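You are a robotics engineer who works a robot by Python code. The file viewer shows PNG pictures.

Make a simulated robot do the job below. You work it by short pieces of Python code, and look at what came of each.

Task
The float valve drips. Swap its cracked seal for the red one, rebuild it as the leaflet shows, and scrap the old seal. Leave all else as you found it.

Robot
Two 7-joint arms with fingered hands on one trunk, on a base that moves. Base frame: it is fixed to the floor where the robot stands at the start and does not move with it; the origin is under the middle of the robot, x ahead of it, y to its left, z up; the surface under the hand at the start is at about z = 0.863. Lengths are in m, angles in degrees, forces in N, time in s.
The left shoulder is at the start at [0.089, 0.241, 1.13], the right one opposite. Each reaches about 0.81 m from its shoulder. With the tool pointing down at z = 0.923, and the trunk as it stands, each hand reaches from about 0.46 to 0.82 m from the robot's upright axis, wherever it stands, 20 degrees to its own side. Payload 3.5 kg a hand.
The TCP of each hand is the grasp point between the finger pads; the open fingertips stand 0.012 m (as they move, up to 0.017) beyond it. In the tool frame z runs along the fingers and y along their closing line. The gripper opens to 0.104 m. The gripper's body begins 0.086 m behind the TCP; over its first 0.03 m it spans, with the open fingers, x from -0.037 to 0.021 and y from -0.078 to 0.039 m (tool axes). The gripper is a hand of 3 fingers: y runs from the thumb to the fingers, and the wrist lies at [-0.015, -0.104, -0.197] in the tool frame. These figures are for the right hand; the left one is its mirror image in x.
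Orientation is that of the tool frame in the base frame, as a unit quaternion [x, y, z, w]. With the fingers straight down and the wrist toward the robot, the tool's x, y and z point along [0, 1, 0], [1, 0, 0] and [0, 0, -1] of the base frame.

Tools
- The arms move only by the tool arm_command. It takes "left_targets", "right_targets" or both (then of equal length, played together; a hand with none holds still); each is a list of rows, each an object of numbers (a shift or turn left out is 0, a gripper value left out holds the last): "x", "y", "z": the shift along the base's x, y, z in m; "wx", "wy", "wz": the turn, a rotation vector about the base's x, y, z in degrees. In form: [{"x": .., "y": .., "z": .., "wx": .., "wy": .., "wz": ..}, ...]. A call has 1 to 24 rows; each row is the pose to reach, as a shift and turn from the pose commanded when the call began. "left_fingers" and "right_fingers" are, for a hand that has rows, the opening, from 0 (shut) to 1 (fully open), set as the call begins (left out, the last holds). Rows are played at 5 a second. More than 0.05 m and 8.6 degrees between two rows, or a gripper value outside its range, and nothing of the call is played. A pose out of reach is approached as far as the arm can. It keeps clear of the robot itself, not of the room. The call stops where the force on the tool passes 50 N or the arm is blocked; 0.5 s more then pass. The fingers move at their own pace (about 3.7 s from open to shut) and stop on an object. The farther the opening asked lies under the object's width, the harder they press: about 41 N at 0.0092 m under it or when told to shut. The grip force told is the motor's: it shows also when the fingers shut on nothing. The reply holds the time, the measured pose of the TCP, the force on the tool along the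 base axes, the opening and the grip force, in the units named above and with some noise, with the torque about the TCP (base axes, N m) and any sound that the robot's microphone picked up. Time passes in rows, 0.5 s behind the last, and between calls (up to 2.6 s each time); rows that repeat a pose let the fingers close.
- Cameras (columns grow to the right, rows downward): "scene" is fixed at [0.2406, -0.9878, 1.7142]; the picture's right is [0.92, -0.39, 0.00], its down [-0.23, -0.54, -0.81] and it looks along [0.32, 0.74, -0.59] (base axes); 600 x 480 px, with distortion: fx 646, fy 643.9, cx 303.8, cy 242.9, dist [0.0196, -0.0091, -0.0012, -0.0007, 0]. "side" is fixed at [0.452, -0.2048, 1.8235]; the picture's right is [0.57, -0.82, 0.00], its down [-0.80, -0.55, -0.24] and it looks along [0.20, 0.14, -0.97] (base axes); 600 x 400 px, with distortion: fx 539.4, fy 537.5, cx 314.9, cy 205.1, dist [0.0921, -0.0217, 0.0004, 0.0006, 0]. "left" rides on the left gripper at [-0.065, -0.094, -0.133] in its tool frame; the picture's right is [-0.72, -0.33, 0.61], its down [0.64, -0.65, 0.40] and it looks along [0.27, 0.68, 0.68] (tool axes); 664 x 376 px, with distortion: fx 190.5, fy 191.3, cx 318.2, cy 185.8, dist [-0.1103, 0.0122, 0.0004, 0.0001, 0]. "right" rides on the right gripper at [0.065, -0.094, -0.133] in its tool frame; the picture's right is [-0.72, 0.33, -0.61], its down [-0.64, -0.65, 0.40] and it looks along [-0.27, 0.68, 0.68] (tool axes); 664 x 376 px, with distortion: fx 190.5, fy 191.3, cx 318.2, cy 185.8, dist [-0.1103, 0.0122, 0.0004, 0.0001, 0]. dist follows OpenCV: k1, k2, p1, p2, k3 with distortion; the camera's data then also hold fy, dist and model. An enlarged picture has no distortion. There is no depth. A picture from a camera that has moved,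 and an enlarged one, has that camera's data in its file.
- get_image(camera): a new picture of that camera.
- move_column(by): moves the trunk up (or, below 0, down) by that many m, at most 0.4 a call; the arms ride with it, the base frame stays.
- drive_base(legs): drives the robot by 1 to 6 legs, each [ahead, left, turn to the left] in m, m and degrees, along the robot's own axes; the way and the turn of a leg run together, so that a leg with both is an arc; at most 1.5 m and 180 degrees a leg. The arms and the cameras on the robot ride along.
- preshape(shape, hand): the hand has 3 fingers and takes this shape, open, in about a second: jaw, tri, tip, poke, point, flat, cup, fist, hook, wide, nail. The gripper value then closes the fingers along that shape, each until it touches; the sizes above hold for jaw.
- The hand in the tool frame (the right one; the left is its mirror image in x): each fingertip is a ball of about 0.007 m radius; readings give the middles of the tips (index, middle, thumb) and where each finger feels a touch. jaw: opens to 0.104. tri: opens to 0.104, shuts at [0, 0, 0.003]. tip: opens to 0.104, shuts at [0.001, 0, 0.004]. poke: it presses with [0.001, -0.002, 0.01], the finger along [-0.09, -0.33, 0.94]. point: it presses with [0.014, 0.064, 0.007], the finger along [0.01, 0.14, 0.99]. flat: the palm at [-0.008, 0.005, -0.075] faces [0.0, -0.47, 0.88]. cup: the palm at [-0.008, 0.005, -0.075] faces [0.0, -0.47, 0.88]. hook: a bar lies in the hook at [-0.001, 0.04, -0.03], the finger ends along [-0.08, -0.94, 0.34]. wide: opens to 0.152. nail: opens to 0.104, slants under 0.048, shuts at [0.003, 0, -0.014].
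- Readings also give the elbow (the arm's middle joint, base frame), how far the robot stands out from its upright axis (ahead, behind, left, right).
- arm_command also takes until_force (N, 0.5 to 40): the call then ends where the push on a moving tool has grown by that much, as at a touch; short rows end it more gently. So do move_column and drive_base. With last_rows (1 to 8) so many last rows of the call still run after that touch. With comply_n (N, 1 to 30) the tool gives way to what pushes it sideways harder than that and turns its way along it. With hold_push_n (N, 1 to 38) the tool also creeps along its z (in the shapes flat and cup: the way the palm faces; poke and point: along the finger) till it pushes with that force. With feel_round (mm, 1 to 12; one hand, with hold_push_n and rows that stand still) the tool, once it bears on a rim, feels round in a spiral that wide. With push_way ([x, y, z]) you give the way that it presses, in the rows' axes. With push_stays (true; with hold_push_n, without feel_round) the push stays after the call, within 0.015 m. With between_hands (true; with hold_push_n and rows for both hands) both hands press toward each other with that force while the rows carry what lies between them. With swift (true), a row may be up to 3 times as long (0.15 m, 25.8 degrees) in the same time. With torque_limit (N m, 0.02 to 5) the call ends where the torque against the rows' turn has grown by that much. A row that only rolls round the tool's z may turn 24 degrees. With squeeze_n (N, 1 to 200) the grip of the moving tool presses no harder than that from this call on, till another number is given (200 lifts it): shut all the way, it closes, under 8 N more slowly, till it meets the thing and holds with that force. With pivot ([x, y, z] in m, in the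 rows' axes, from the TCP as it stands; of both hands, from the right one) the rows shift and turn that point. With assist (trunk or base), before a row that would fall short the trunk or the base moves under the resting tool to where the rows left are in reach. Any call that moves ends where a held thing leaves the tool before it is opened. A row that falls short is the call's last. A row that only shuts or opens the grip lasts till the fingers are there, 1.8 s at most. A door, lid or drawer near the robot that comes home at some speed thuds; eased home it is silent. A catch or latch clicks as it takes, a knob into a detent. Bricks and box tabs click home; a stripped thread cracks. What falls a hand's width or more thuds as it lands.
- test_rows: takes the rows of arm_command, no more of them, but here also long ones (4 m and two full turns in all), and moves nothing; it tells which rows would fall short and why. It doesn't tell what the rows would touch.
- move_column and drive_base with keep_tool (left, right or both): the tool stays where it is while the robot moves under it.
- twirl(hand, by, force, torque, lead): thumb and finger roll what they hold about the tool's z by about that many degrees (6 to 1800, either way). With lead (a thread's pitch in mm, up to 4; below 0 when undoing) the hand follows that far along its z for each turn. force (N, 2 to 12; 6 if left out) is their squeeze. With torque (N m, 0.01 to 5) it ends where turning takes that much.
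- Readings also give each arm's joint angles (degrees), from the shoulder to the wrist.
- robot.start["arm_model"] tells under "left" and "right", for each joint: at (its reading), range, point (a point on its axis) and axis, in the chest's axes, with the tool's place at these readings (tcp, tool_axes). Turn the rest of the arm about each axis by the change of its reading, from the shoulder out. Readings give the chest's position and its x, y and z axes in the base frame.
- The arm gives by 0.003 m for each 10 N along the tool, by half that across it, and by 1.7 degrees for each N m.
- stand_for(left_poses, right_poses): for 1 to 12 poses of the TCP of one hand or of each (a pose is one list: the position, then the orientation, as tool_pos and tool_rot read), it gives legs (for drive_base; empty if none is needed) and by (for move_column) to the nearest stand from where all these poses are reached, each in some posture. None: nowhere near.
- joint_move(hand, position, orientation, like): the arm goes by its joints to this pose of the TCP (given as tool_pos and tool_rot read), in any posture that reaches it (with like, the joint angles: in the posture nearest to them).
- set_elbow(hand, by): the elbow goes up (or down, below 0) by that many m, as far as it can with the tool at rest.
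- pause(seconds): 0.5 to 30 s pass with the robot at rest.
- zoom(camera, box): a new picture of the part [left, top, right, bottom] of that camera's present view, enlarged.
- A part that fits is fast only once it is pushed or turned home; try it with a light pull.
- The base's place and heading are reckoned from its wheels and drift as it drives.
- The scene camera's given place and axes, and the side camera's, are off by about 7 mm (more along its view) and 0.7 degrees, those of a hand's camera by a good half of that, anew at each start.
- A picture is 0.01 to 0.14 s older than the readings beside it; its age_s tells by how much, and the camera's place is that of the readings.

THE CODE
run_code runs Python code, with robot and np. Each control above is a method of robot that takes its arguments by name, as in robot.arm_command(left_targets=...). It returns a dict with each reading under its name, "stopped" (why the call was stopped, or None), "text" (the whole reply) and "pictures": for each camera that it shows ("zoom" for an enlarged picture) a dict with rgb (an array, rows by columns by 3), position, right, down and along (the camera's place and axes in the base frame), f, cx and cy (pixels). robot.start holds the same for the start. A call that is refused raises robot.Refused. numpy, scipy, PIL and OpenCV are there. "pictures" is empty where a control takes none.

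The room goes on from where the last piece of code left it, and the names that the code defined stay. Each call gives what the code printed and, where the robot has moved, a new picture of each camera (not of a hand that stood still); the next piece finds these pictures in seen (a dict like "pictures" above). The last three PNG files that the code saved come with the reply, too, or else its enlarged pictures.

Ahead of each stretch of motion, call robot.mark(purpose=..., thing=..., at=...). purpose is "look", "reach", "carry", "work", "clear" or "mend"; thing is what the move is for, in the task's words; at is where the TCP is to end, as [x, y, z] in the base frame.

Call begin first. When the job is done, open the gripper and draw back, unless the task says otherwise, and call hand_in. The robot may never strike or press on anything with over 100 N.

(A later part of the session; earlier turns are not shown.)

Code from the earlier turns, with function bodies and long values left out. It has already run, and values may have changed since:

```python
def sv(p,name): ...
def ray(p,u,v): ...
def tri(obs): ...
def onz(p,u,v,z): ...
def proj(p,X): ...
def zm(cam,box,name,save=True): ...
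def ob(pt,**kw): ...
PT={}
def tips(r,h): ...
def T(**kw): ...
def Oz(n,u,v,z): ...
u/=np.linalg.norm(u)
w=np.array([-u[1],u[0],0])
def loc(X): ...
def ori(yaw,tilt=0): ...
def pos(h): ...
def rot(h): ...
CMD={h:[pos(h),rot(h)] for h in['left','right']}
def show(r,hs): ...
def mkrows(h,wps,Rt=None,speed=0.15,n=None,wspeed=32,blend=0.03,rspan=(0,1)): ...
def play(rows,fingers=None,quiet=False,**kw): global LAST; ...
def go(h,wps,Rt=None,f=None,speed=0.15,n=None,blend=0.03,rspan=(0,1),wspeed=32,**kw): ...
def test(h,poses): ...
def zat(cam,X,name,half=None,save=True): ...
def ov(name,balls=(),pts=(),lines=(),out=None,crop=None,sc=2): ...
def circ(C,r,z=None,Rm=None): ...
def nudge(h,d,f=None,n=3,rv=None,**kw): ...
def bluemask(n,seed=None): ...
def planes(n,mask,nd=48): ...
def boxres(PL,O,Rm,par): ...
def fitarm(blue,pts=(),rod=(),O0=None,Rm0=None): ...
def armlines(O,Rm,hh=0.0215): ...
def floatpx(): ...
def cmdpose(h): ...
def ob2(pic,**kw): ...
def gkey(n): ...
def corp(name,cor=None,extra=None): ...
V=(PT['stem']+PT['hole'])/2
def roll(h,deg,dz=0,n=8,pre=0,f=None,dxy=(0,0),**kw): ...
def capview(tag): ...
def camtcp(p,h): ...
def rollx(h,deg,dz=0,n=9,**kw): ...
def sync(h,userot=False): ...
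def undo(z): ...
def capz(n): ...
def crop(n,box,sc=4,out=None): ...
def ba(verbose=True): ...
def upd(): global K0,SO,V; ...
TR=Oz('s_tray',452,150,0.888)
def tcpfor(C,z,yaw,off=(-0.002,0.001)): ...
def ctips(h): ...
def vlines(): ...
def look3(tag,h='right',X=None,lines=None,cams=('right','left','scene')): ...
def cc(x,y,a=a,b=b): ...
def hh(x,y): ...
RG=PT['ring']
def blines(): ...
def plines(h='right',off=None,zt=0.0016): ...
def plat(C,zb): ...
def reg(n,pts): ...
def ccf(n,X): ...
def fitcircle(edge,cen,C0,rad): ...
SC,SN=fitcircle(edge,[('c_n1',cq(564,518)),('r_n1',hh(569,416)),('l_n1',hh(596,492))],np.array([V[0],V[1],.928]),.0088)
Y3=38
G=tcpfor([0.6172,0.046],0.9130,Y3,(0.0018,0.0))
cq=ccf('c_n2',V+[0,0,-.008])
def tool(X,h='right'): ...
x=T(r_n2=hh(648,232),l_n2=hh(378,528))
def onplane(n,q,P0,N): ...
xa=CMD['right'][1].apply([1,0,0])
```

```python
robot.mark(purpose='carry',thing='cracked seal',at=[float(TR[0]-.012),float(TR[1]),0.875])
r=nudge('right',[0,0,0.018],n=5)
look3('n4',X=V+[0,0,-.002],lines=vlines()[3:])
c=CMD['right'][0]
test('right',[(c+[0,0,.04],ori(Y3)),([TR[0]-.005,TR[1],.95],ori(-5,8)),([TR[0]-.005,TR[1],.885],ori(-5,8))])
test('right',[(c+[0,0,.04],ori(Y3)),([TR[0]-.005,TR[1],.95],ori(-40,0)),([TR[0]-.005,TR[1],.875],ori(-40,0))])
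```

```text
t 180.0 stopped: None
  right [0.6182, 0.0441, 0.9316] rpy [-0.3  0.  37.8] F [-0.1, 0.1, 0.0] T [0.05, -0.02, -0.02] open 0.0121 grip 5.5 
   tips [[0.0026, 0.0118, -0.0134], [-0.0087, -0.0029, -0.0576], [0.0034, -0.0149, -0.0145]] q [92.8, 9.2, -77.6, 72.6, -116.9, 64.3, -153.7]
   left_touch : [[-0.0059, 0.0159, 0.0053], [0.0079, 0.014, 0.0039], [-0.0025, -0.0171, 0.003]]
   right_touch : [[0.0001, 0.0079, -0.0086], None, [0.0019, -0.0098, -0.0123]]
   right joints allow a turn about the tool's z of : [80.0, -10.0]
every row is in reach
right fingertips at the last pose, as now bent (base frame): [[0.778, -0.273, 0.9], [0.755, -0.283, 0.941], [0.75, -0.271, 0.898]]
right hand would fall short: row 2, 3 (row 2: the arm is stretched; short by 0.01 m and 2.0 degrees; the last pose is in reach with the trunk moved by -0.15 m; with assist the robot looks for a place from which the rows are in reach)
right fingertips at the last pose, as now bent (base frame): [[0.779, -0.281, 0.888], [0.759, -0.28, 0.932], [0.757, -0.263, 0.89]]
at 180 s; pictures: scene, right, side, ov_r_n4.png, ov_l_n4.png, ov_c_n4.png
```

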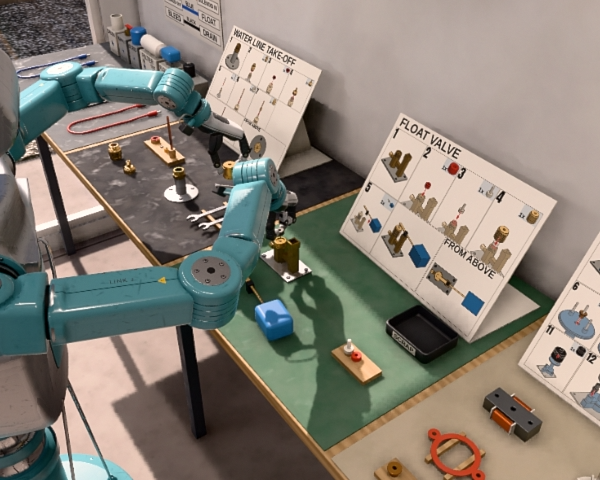

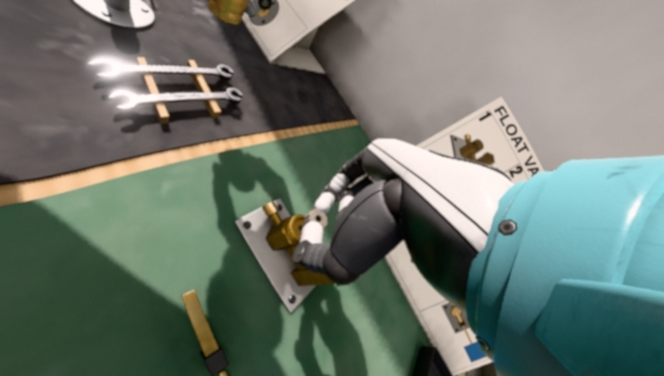

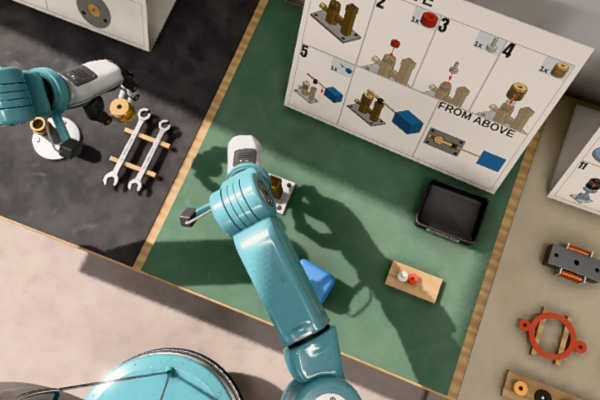

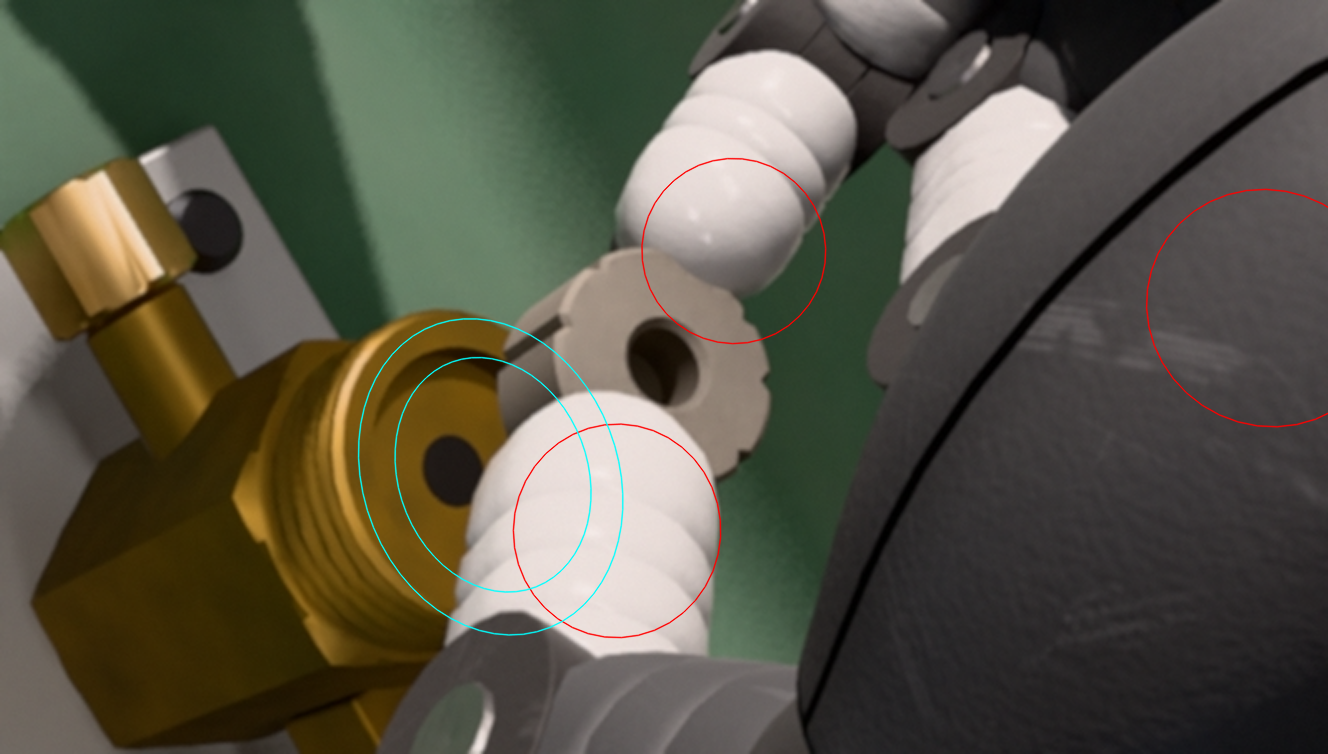

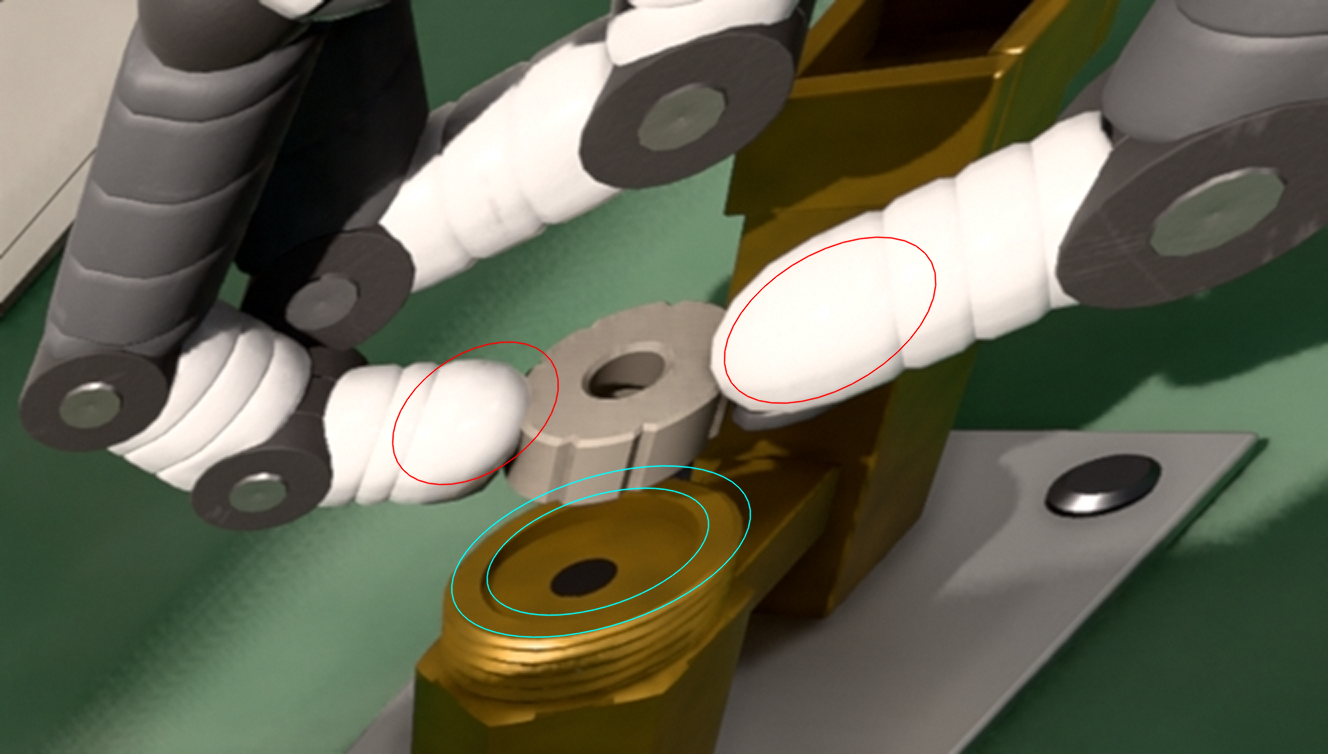

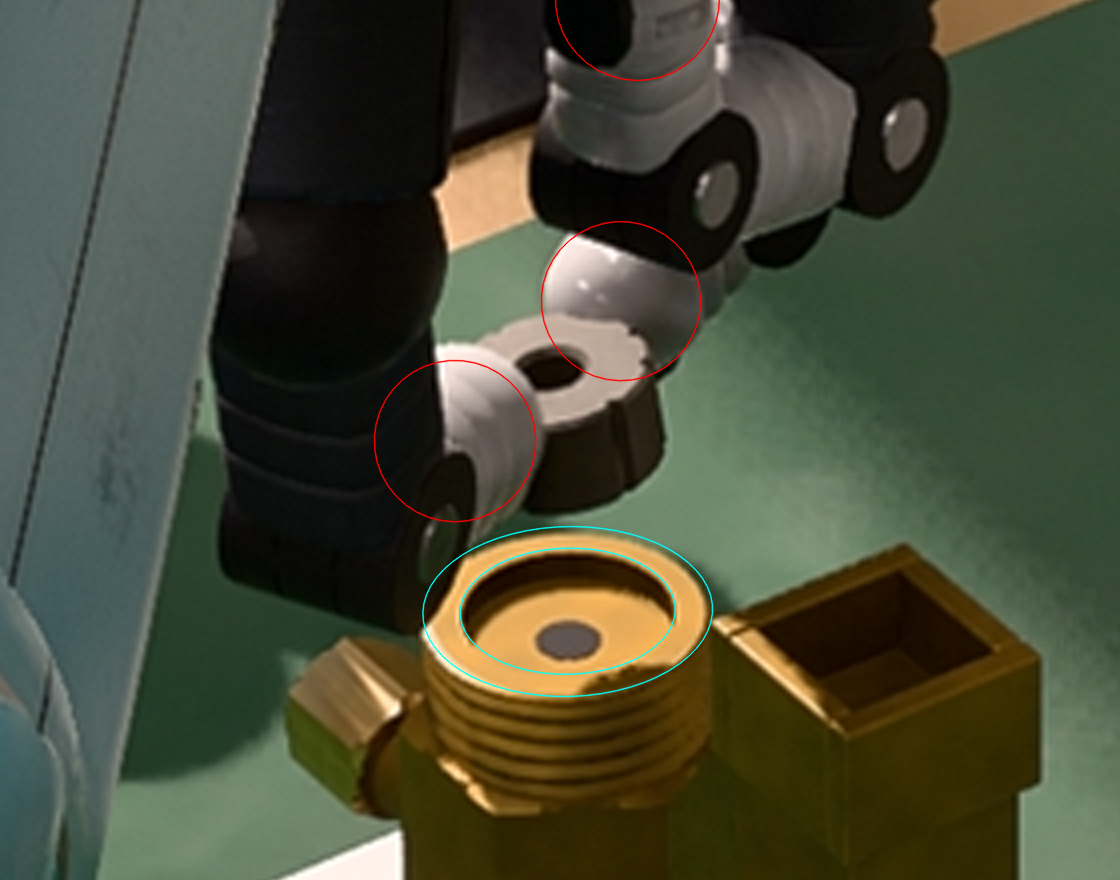

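```python
zm('scene',[372,290,472,370],'c_tray',False)
def rect(C,a,b,z): return [np.array([C[0],C[1],z])+u*a*i+w*b*j for i,j in[(1,1),(1,-1),(-1,-1),(-1,1),(1,1)]]
ov('c_tray',lines=[rect(TR,.054,.045,.888),rect(TR,.054,.045,.864)])
test('right',[(c+[0,0,.04],ori(Y3)),([TR[0]-.006,TR[1]+.005,.95],ori(-5,0)),([TR[0]-.006,TR[1]+.005,.89],ori(-5,0))])
```

```text
every row is in reach
right fingertips at the last pose, as now bent (base frame): [[0.779, -0.268, 0.903], [0.762, -0.279, 0.947], [0.751, -0.266, 0.905]]
at 180 s; pictures: scene, side, ov_c_tray.png
```

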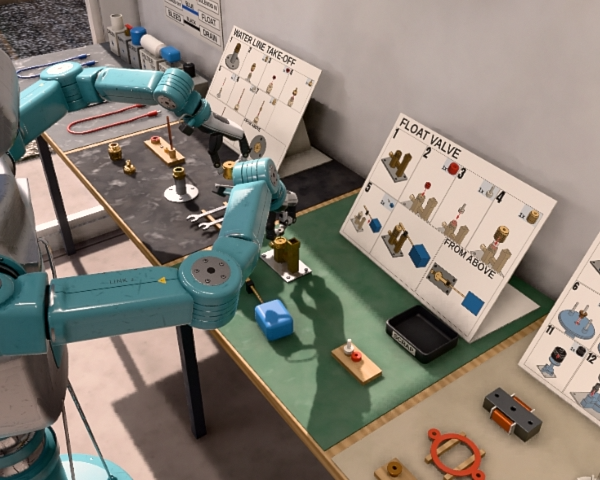

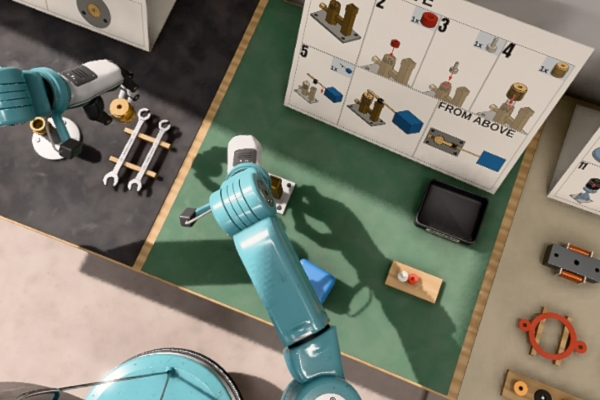

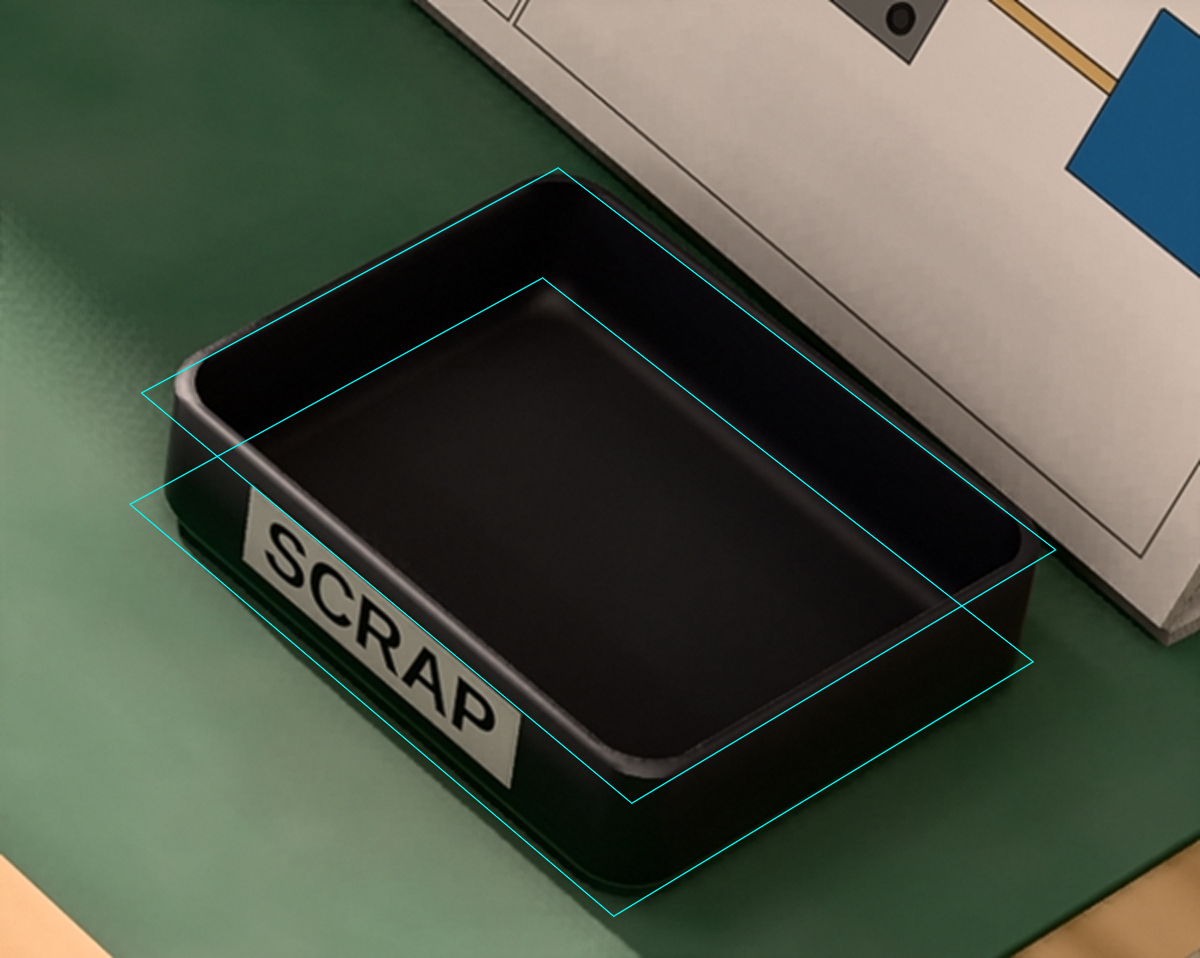

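```python
D=np.array([TR[0]-.005,TR[1]+.003,0.894])
robot.mark(purpose='carry',thing='cracked seal',at=[float(x) for x in D])
r=go('right',[c+[0,0,0.05],[D[0],D[1],0.95],D],ori(-5),speed=0.14,blend=0.03,rspan=(0.08,0.8))
if not r['stopped']:
    robot.mark(purpose='clear',thing='cracked seal',at=[float(x) for x in D])
    r=play({'right':[{}]},{'right':0.026})
zm('scene',[372,290,472,370],'c_tray2');zat('right',[TR[0],TR[1],.87],'r_tray2',80)
zm('side',[360,245,460,312],'s_b4',False);ov('c_b4',lines=blines()[2:]+plat(RG,RG[2]),crop=[190,110,390,310],sc=5)
```

```text
t 184.5 stopped: None
  right [0.7668, -0.2716, 0.8942] rpy [-0.3 -0.2 -4.9] F [0.1, 0.7, 0.2] T [0.0, -0.02, -0.03] open 0.0118 grip 5.3 
   tips [[0.0026, 0.0118, -0.0134], [-0.0087, -0.0029, -0.0576], [0.0018, -0.0158, -0.0139]] q [92.8, 17.2, -74.2, 29.3, -117.4, 54.2, -160.1]
   left_touch : [[-0.0057, 0.0161, 0.0058], [0.0074, 0.0143, 0.0034], [-0.0006, -0.0172, 0.003]]
   right_touch : [[-0.0016, 0.0081, -0.0077], None, [0.002, -0.0099, -0.0122]]
   right joints allow a turn about the tool's z of : [20.0, 0.0]
t 185.9 stopped: None
  right [0.7669, -0.2717, 0.8946] rpy [-0.3 -0.2 -4.9] F [-0.4, 0.3, -0.3] T [0.01, -0.01, -0.01] open 0.0257 grip 0.0 
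   tips [[0.002, 0.0203, -0.0125], [-0.0091, -0.0049, -0.0478], [0.0026, -0.0209, -0.0146]] q [92.9, 17.3, -74.2, 29.3, -117.5, 54.3, -160.1]
   left_mean force : [0.26, 0.13, -1.37]
   left_touch : [[-0.0062, 0.0159, 0.0053], [0.0079, 0.014, 0.0036], [-0.0018, -0.017, 0.0029]]
   right_mean force : [0.14, 0.11, 0.05]
   right joints allow a turn about the tool's z of : [20.0, 0.0]
at 186 s; pictures: scene, right, side, c_tray2.png, r_tray2.png, ov_c_b4.png
```

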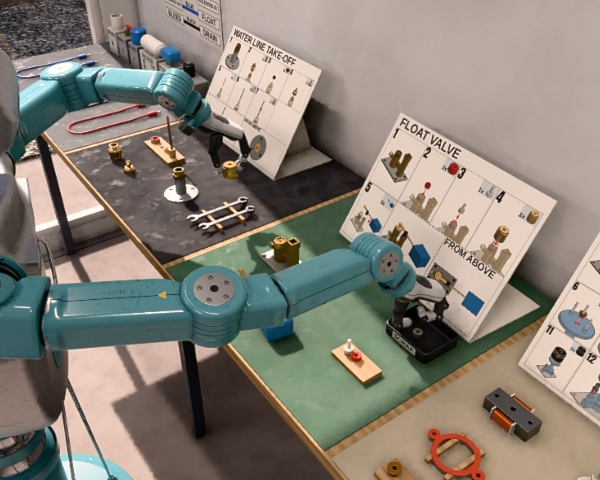

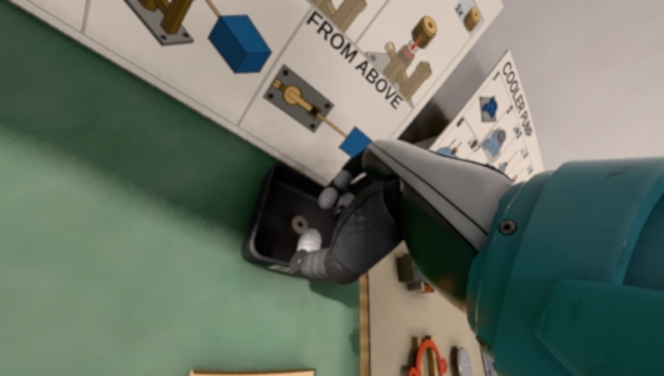

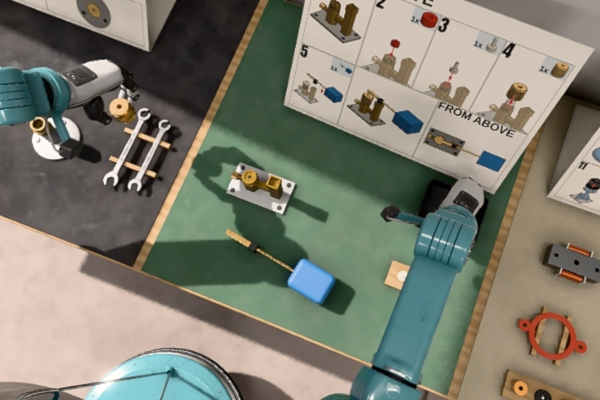

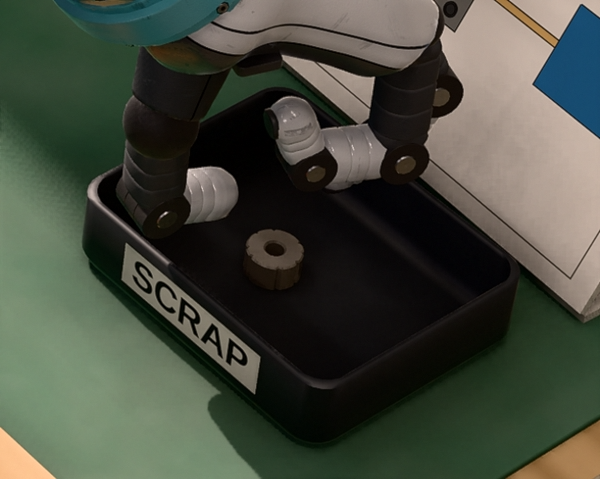

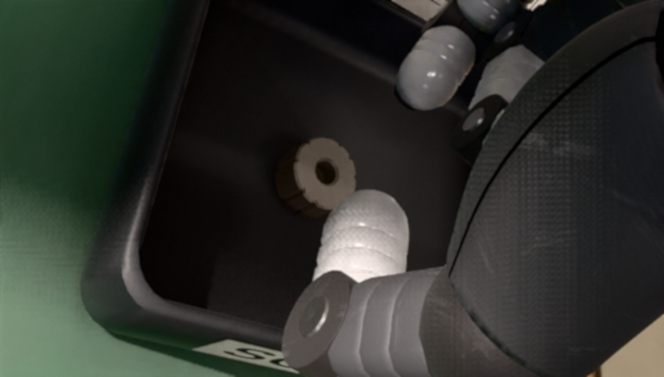

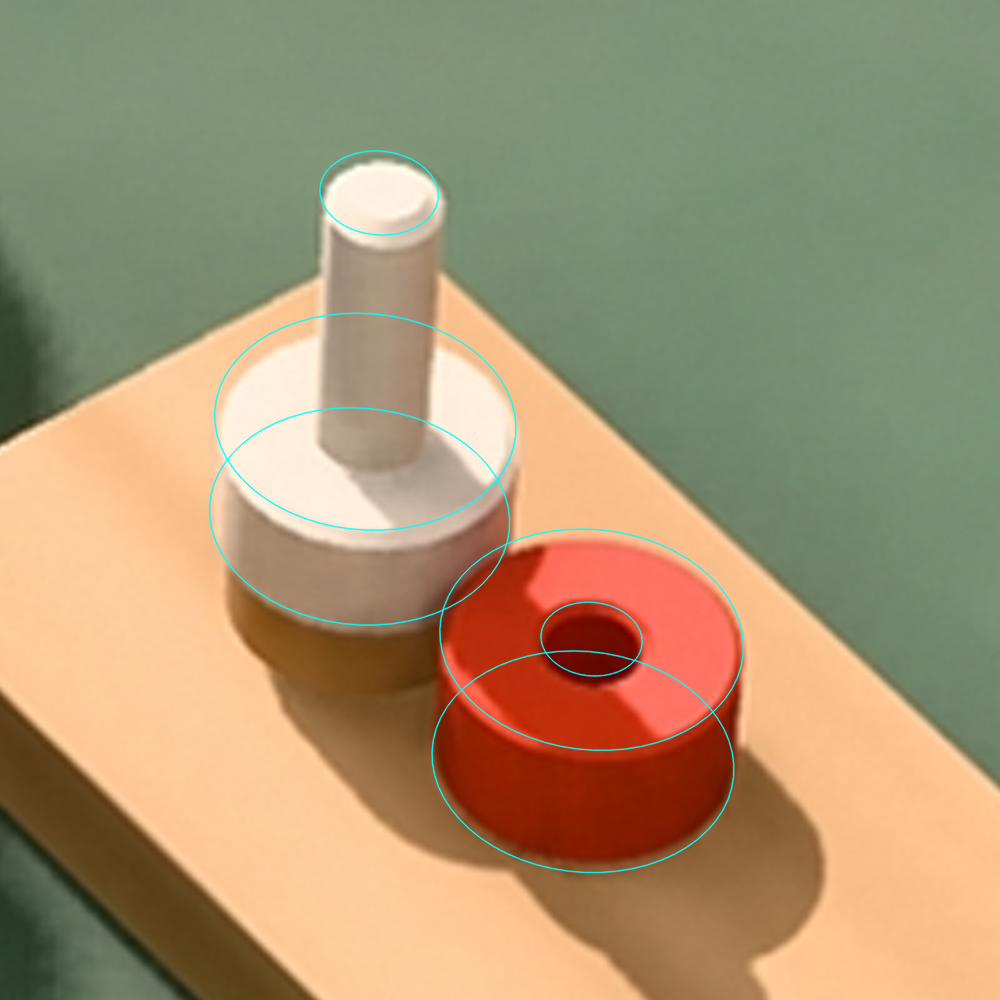

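```python
RS=np.array([PT['red'][0],PT['red'][1]-0.0002,0.8832]);YR=10
G=tcpfor(RS,0.8858,YR,(-0.0018,0.001))+[-0.0004,-0.0008,0]
robot.mark(purpose='reach',thing='red seal',at=[float(x) for x in G])
c=CMD['right'][0]
r=go('right',[c+[-0.005,0,0.04],[G[0],G[1],0.935]],ori(YR),speed=0.13,blend=0.025,rspan=(0.3,1),quiet=True);print(r['stopped'])
LAST=r=robot.preshape(shape='jaw',hand='right')
r=go('right',[[G[0],G[1],0.892]],None,f=0.028,n=13)
look3('rs1',X=RS+[0,0,.006],lines=blines()[2:],cams=('right','side','scene'))
```

```text
None
t 193.1 stopped: None
  right [0.6329, -0.281, 0.8926] rpy [-0.4  0.1  9.5] F [-0.5, 0.4, -0.7] T [0.02, 0.02, -0.01] open 0.0274 grip 0.0 
   tips [[0.0062, 0.0216, 0.0036], [-0.0108, 0.0212, 0.0041], [0.0004, -0.0213, 0.0038]] q [84.3, 51.0, -73.8, 89.6, -119.1, 60.8, -148.5]
   left_touch : [[-0.0067, 0.0164, 0.0045], [0.0086, 0.0135, 0.0044], [-0.0014, -0.0169, 0.0028]]
   right joints allow a turn about the tool's z of : [120.0, -10.0]
at 193 s; pictures: scene, right, side, ov_r_rs1.png, ov_s_rs1.png, ov_c_rs1.png
```

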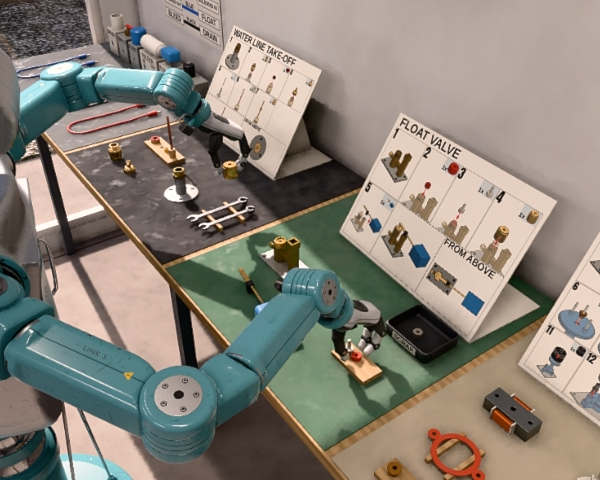

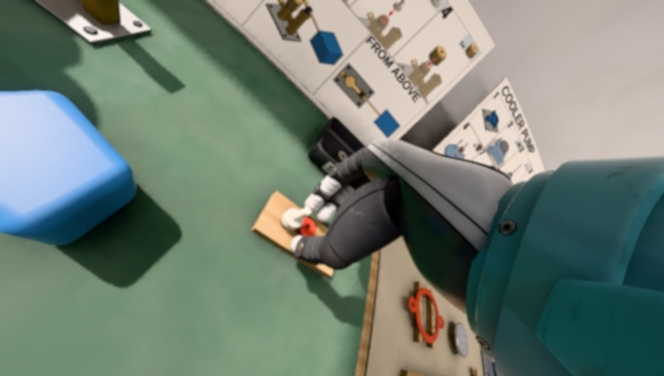

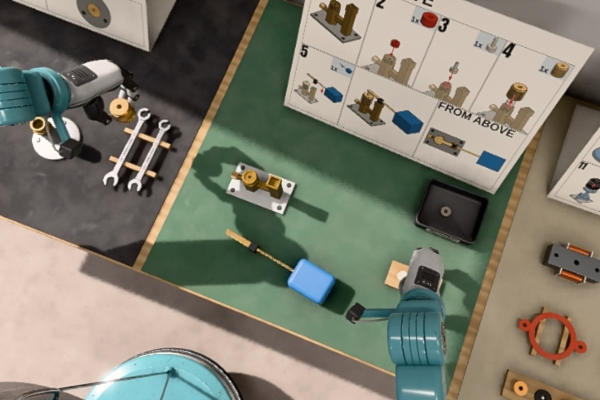

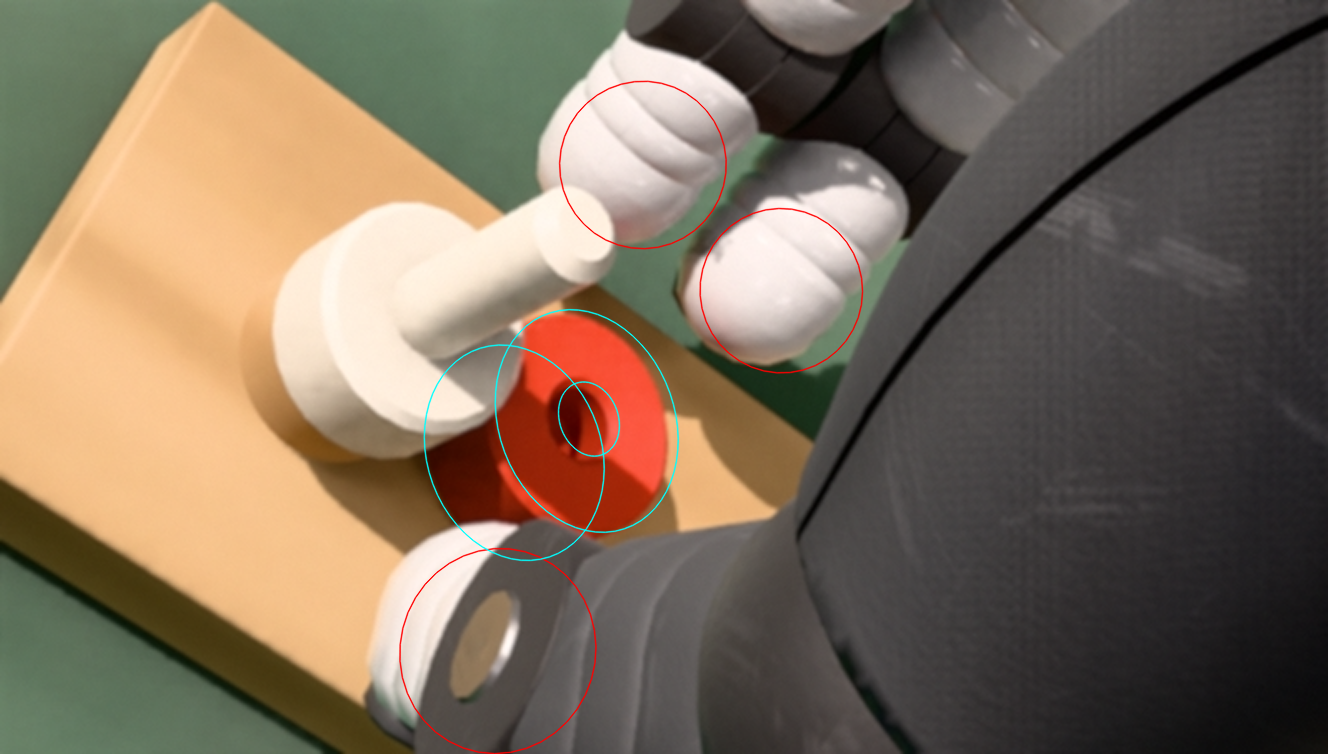

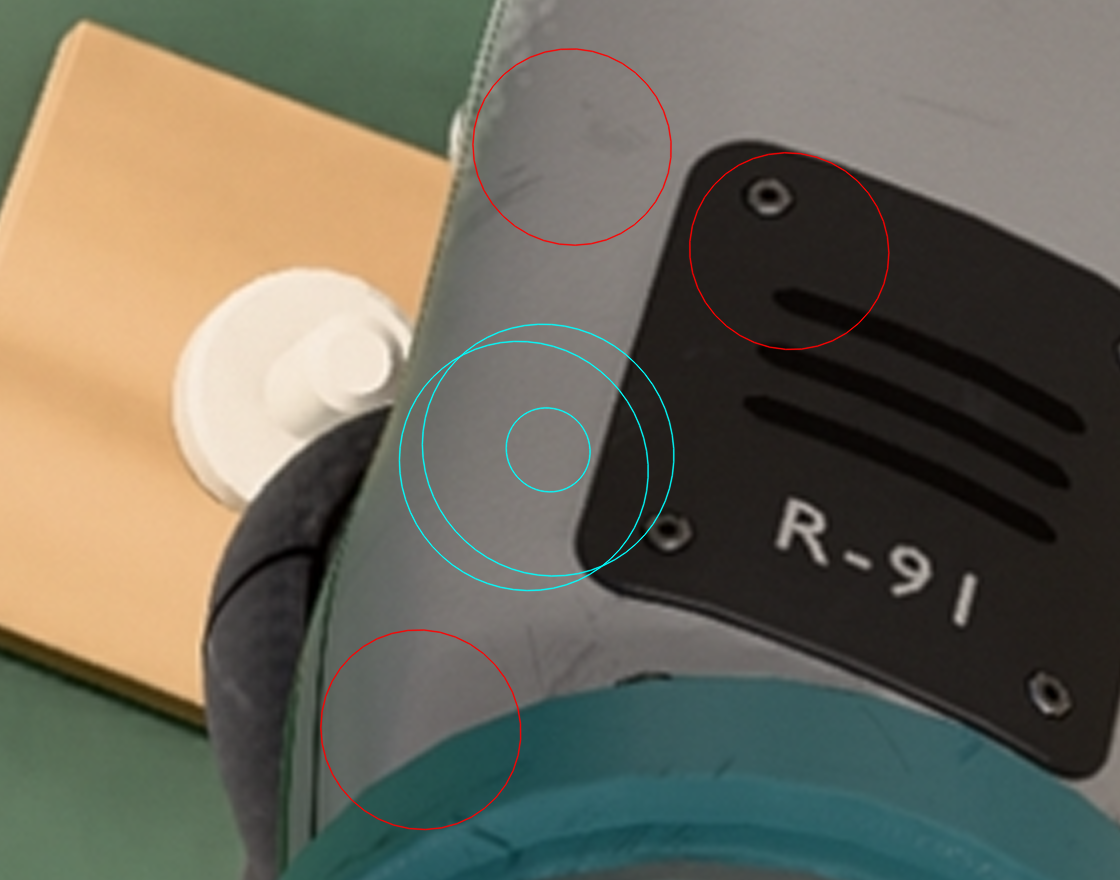

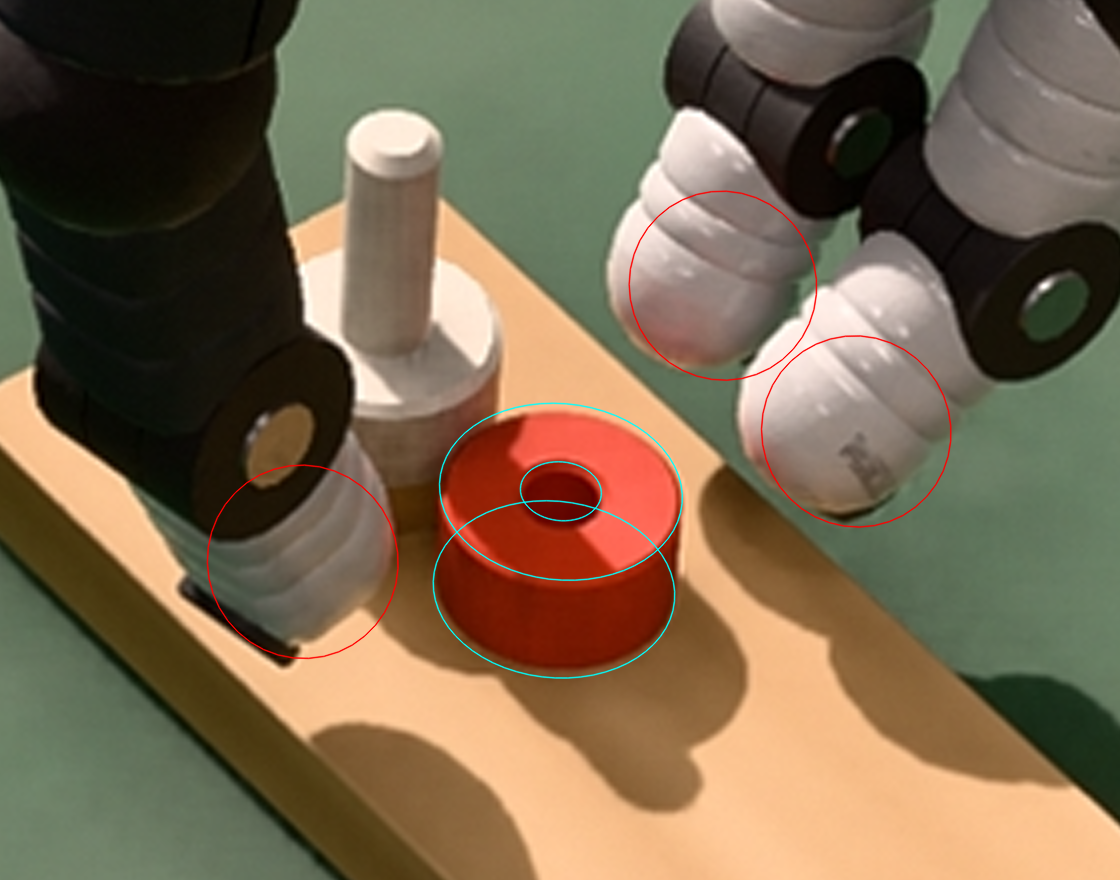

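```python
r=play({'right':[dict(x=.0005,y=-.001,z=-.003),dict(x=.0006,y=-.0012,z=-.0055),dict(x=.0006,y=-.0012,z=-.007),dict(x=.0006,y=-.0012,z=-.008),dict(x=.0006,y=-.0012,z=-.009)]},{'right':0.0235},until_force=2.5)
if r['stopped']: CMD['right'][1]=ori(YR);sync('right')
r=play({'right':[{}]},{'right':0},squeeze_n=5)
look3('rs2',X=RS+[0,0,.006],lines=blines()[2:],cams=('right','scene'))
```

```text
t 194.9 stopped: stopped in row 5 (right hand): the force on the tool changed by as much as was asked; the commanded pose now lies on the row's line, as far along as the tool got
  right [0.6321, -0.2834, 0.885] rpy [-0.4  0.1  9.5] F [0.9, 0.8, 0.2] T [0.02, 0.01, -0.02] open 0.0251 grip 0.1 
   tips [[0.0063, 0.0192, 0.0043], [-0.012, 0.0192, 0.0047], [-0.0003, -0.0202, 0.0026]] q [83.6, 51.0, -73.9, 89.3, -119.5, 59.9, -148.6]
   left_touch : [[-0.0058, 0.0162, 0.005], [0.0079, 0.0143, 0.0038], [-0.0007, -0.017, 0.0032]]
   right_touch : [[0.0098, 0.0193, 0.0116], None, None]
   right joints allow a turn about the tool's z of : [120.0, -10.0]
   stopped in row 5 (right hand) : the force on the tool changed by as much as was asked; the commanded pose now lies on the row's line, as far along as the tool got
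sync right [ 0.6329 -0.2837  0.8851] [-1.2 -1.2 10.1] 1.0
t 196.2 stopped: None
  right [0.6321, -0.2833, 0.8849] rpy [-0.4  0.1  9.5] F [0.1, -0.2, 0.0] T [0.01, 0.02, 0.02] open 0.0151 grip 3.4 
   tips [[0.006, 0.0146, 0.003], [-0.0113, 0.0119, 0.0031], [0.0012, -0.0132, 0.0033]] q [83.6, 51.0, -73.9, 89.3, -119.5, 59.9, -148.5]
   left_mean force : [0.07, -0.01, -1.04]
   left_touch : [[-0.0057, 0.0166, 0.0054], [0.0078, 0.0138, 0.0037], [-0.0009, -0.0172, 0.0023]]
   right_mean force : [0.73, 0.1, 0.68]
   right_touch : [[0.0032, 0.0091, 0.0033], [-0.0069, 0.0085, 0.0029], [-0.0002, -0.0067, 0.0033]]
   right joints allow a turn about the tool's z of : [120.0, -10.0]
at 196 s; pictures: scene, right, side, ov_r_rs2.png, ov_c_rs2.png
```

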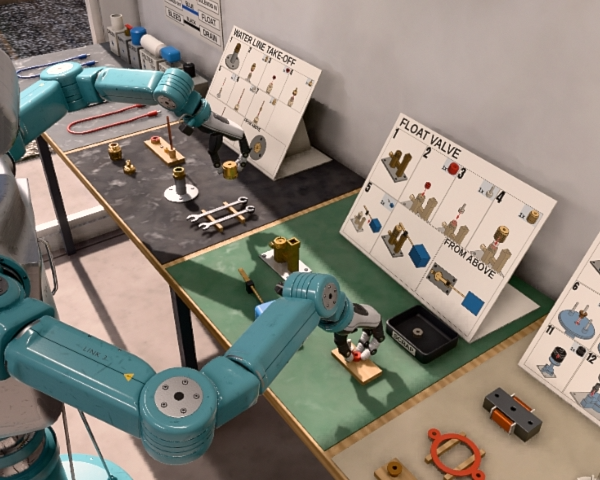

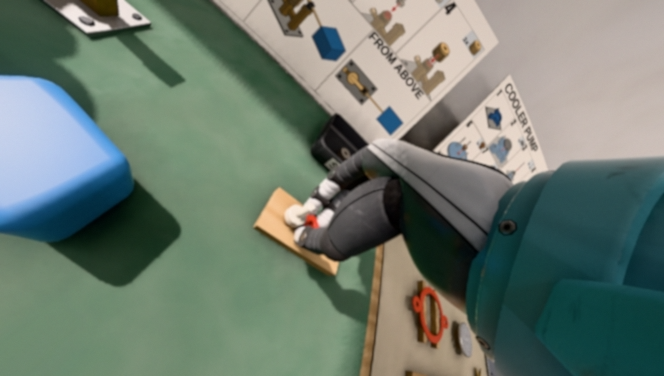

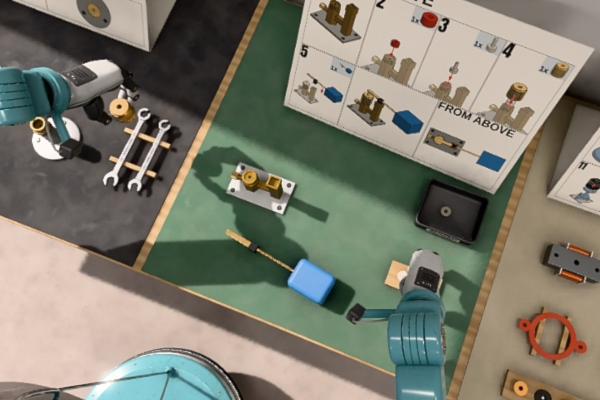

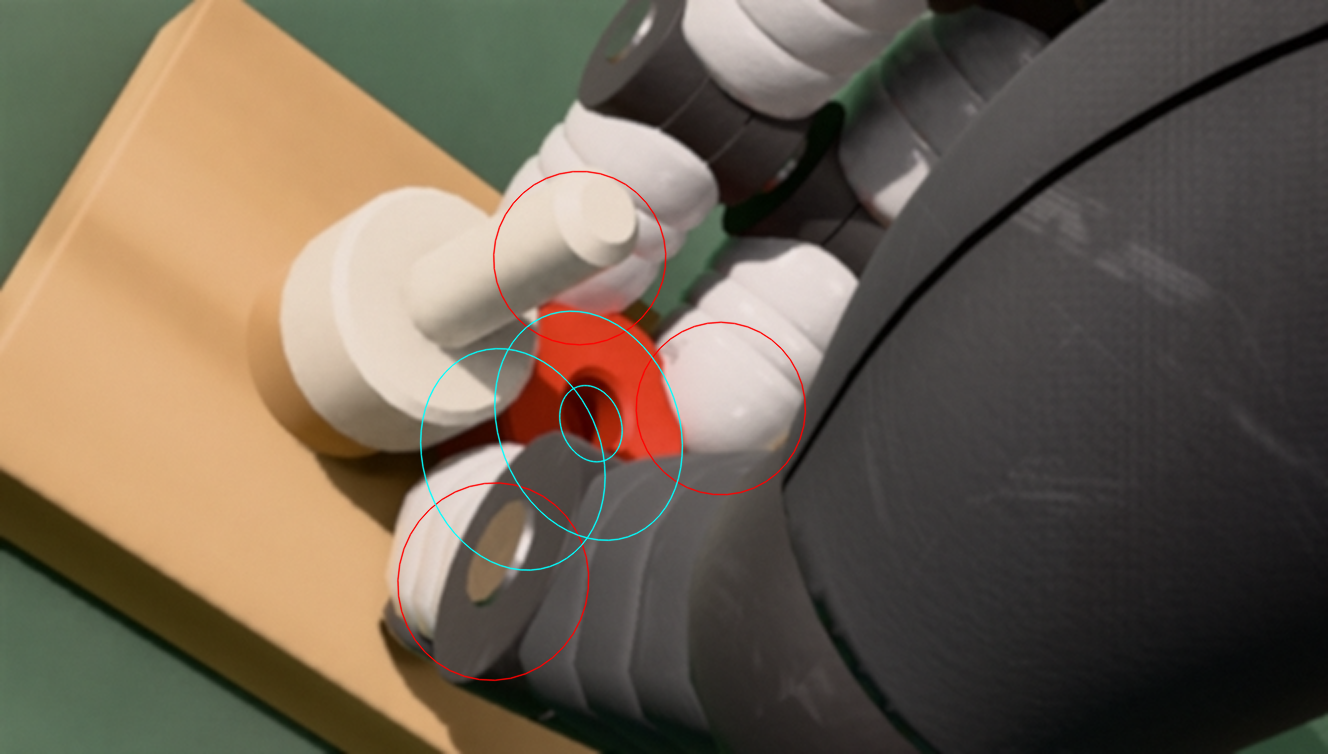

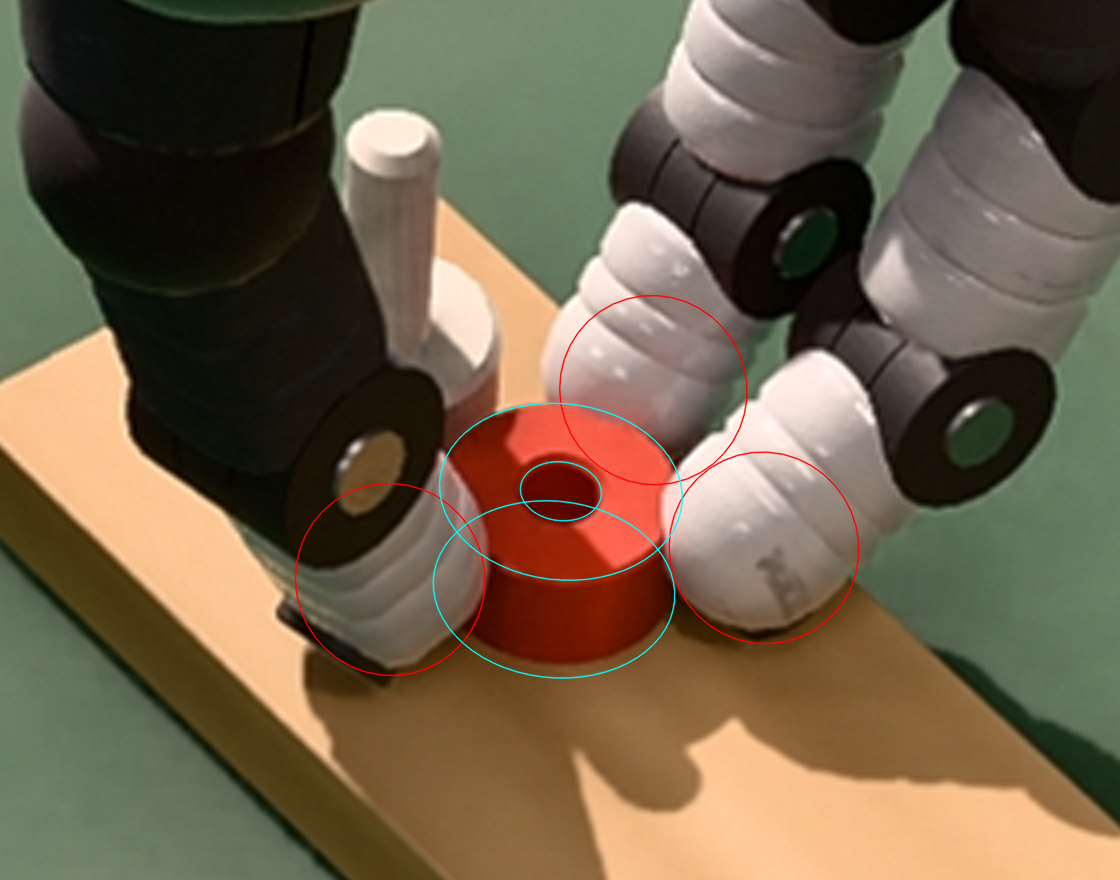

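```python
robot.mark(purpose='carry',thing='red seal',at=[float(V[0]),float(V[1]),0.930])
c=CMD['right'][0]
r=go('right',[c+[0.0012,-0.003,0.003],c+[0.0015,-0.004,0.02]],None,n=5)
look3('rs3',X=RS+[0,0,.012],lines=blines()[2:],cams=('right','scene'))
```

```text
t 197.6 stopped: None
  right [0.6335, -0.2881, 0.9045] rpy [-0.4  0.1  9.5] F [-0.3, -0.2, 0.6] T [-0.03, -0.01, 0.02] open 0.0155 grip 3.6 
   tips [[0.006, 0.0146, 0.003], [-0.0108, 0.0122, 0.0035], [0.0009, -0.0129, 0.0017]] q [85.5, 51.4, -73.1, 89.1, -117.5, 61.9, -150.1]
   left_touch : [[-0.0062, 0.0162, 0.0049], [0.0082, 0.0136, 0.0034], [-0.001, -0.017, 0.0031]]
   right_touch : [[0.0029, 0.0088, 0.003], [-0.0072, 0.0083, 0.0035], [-0.0001, -0.0071, 0.0022]]
   right joints allow a turn about the tool's z of : [120.0, -10.0]
at 198 s; pictures: scene, right, side, ov_r_rs3.png, ov_c_rs3.png
```

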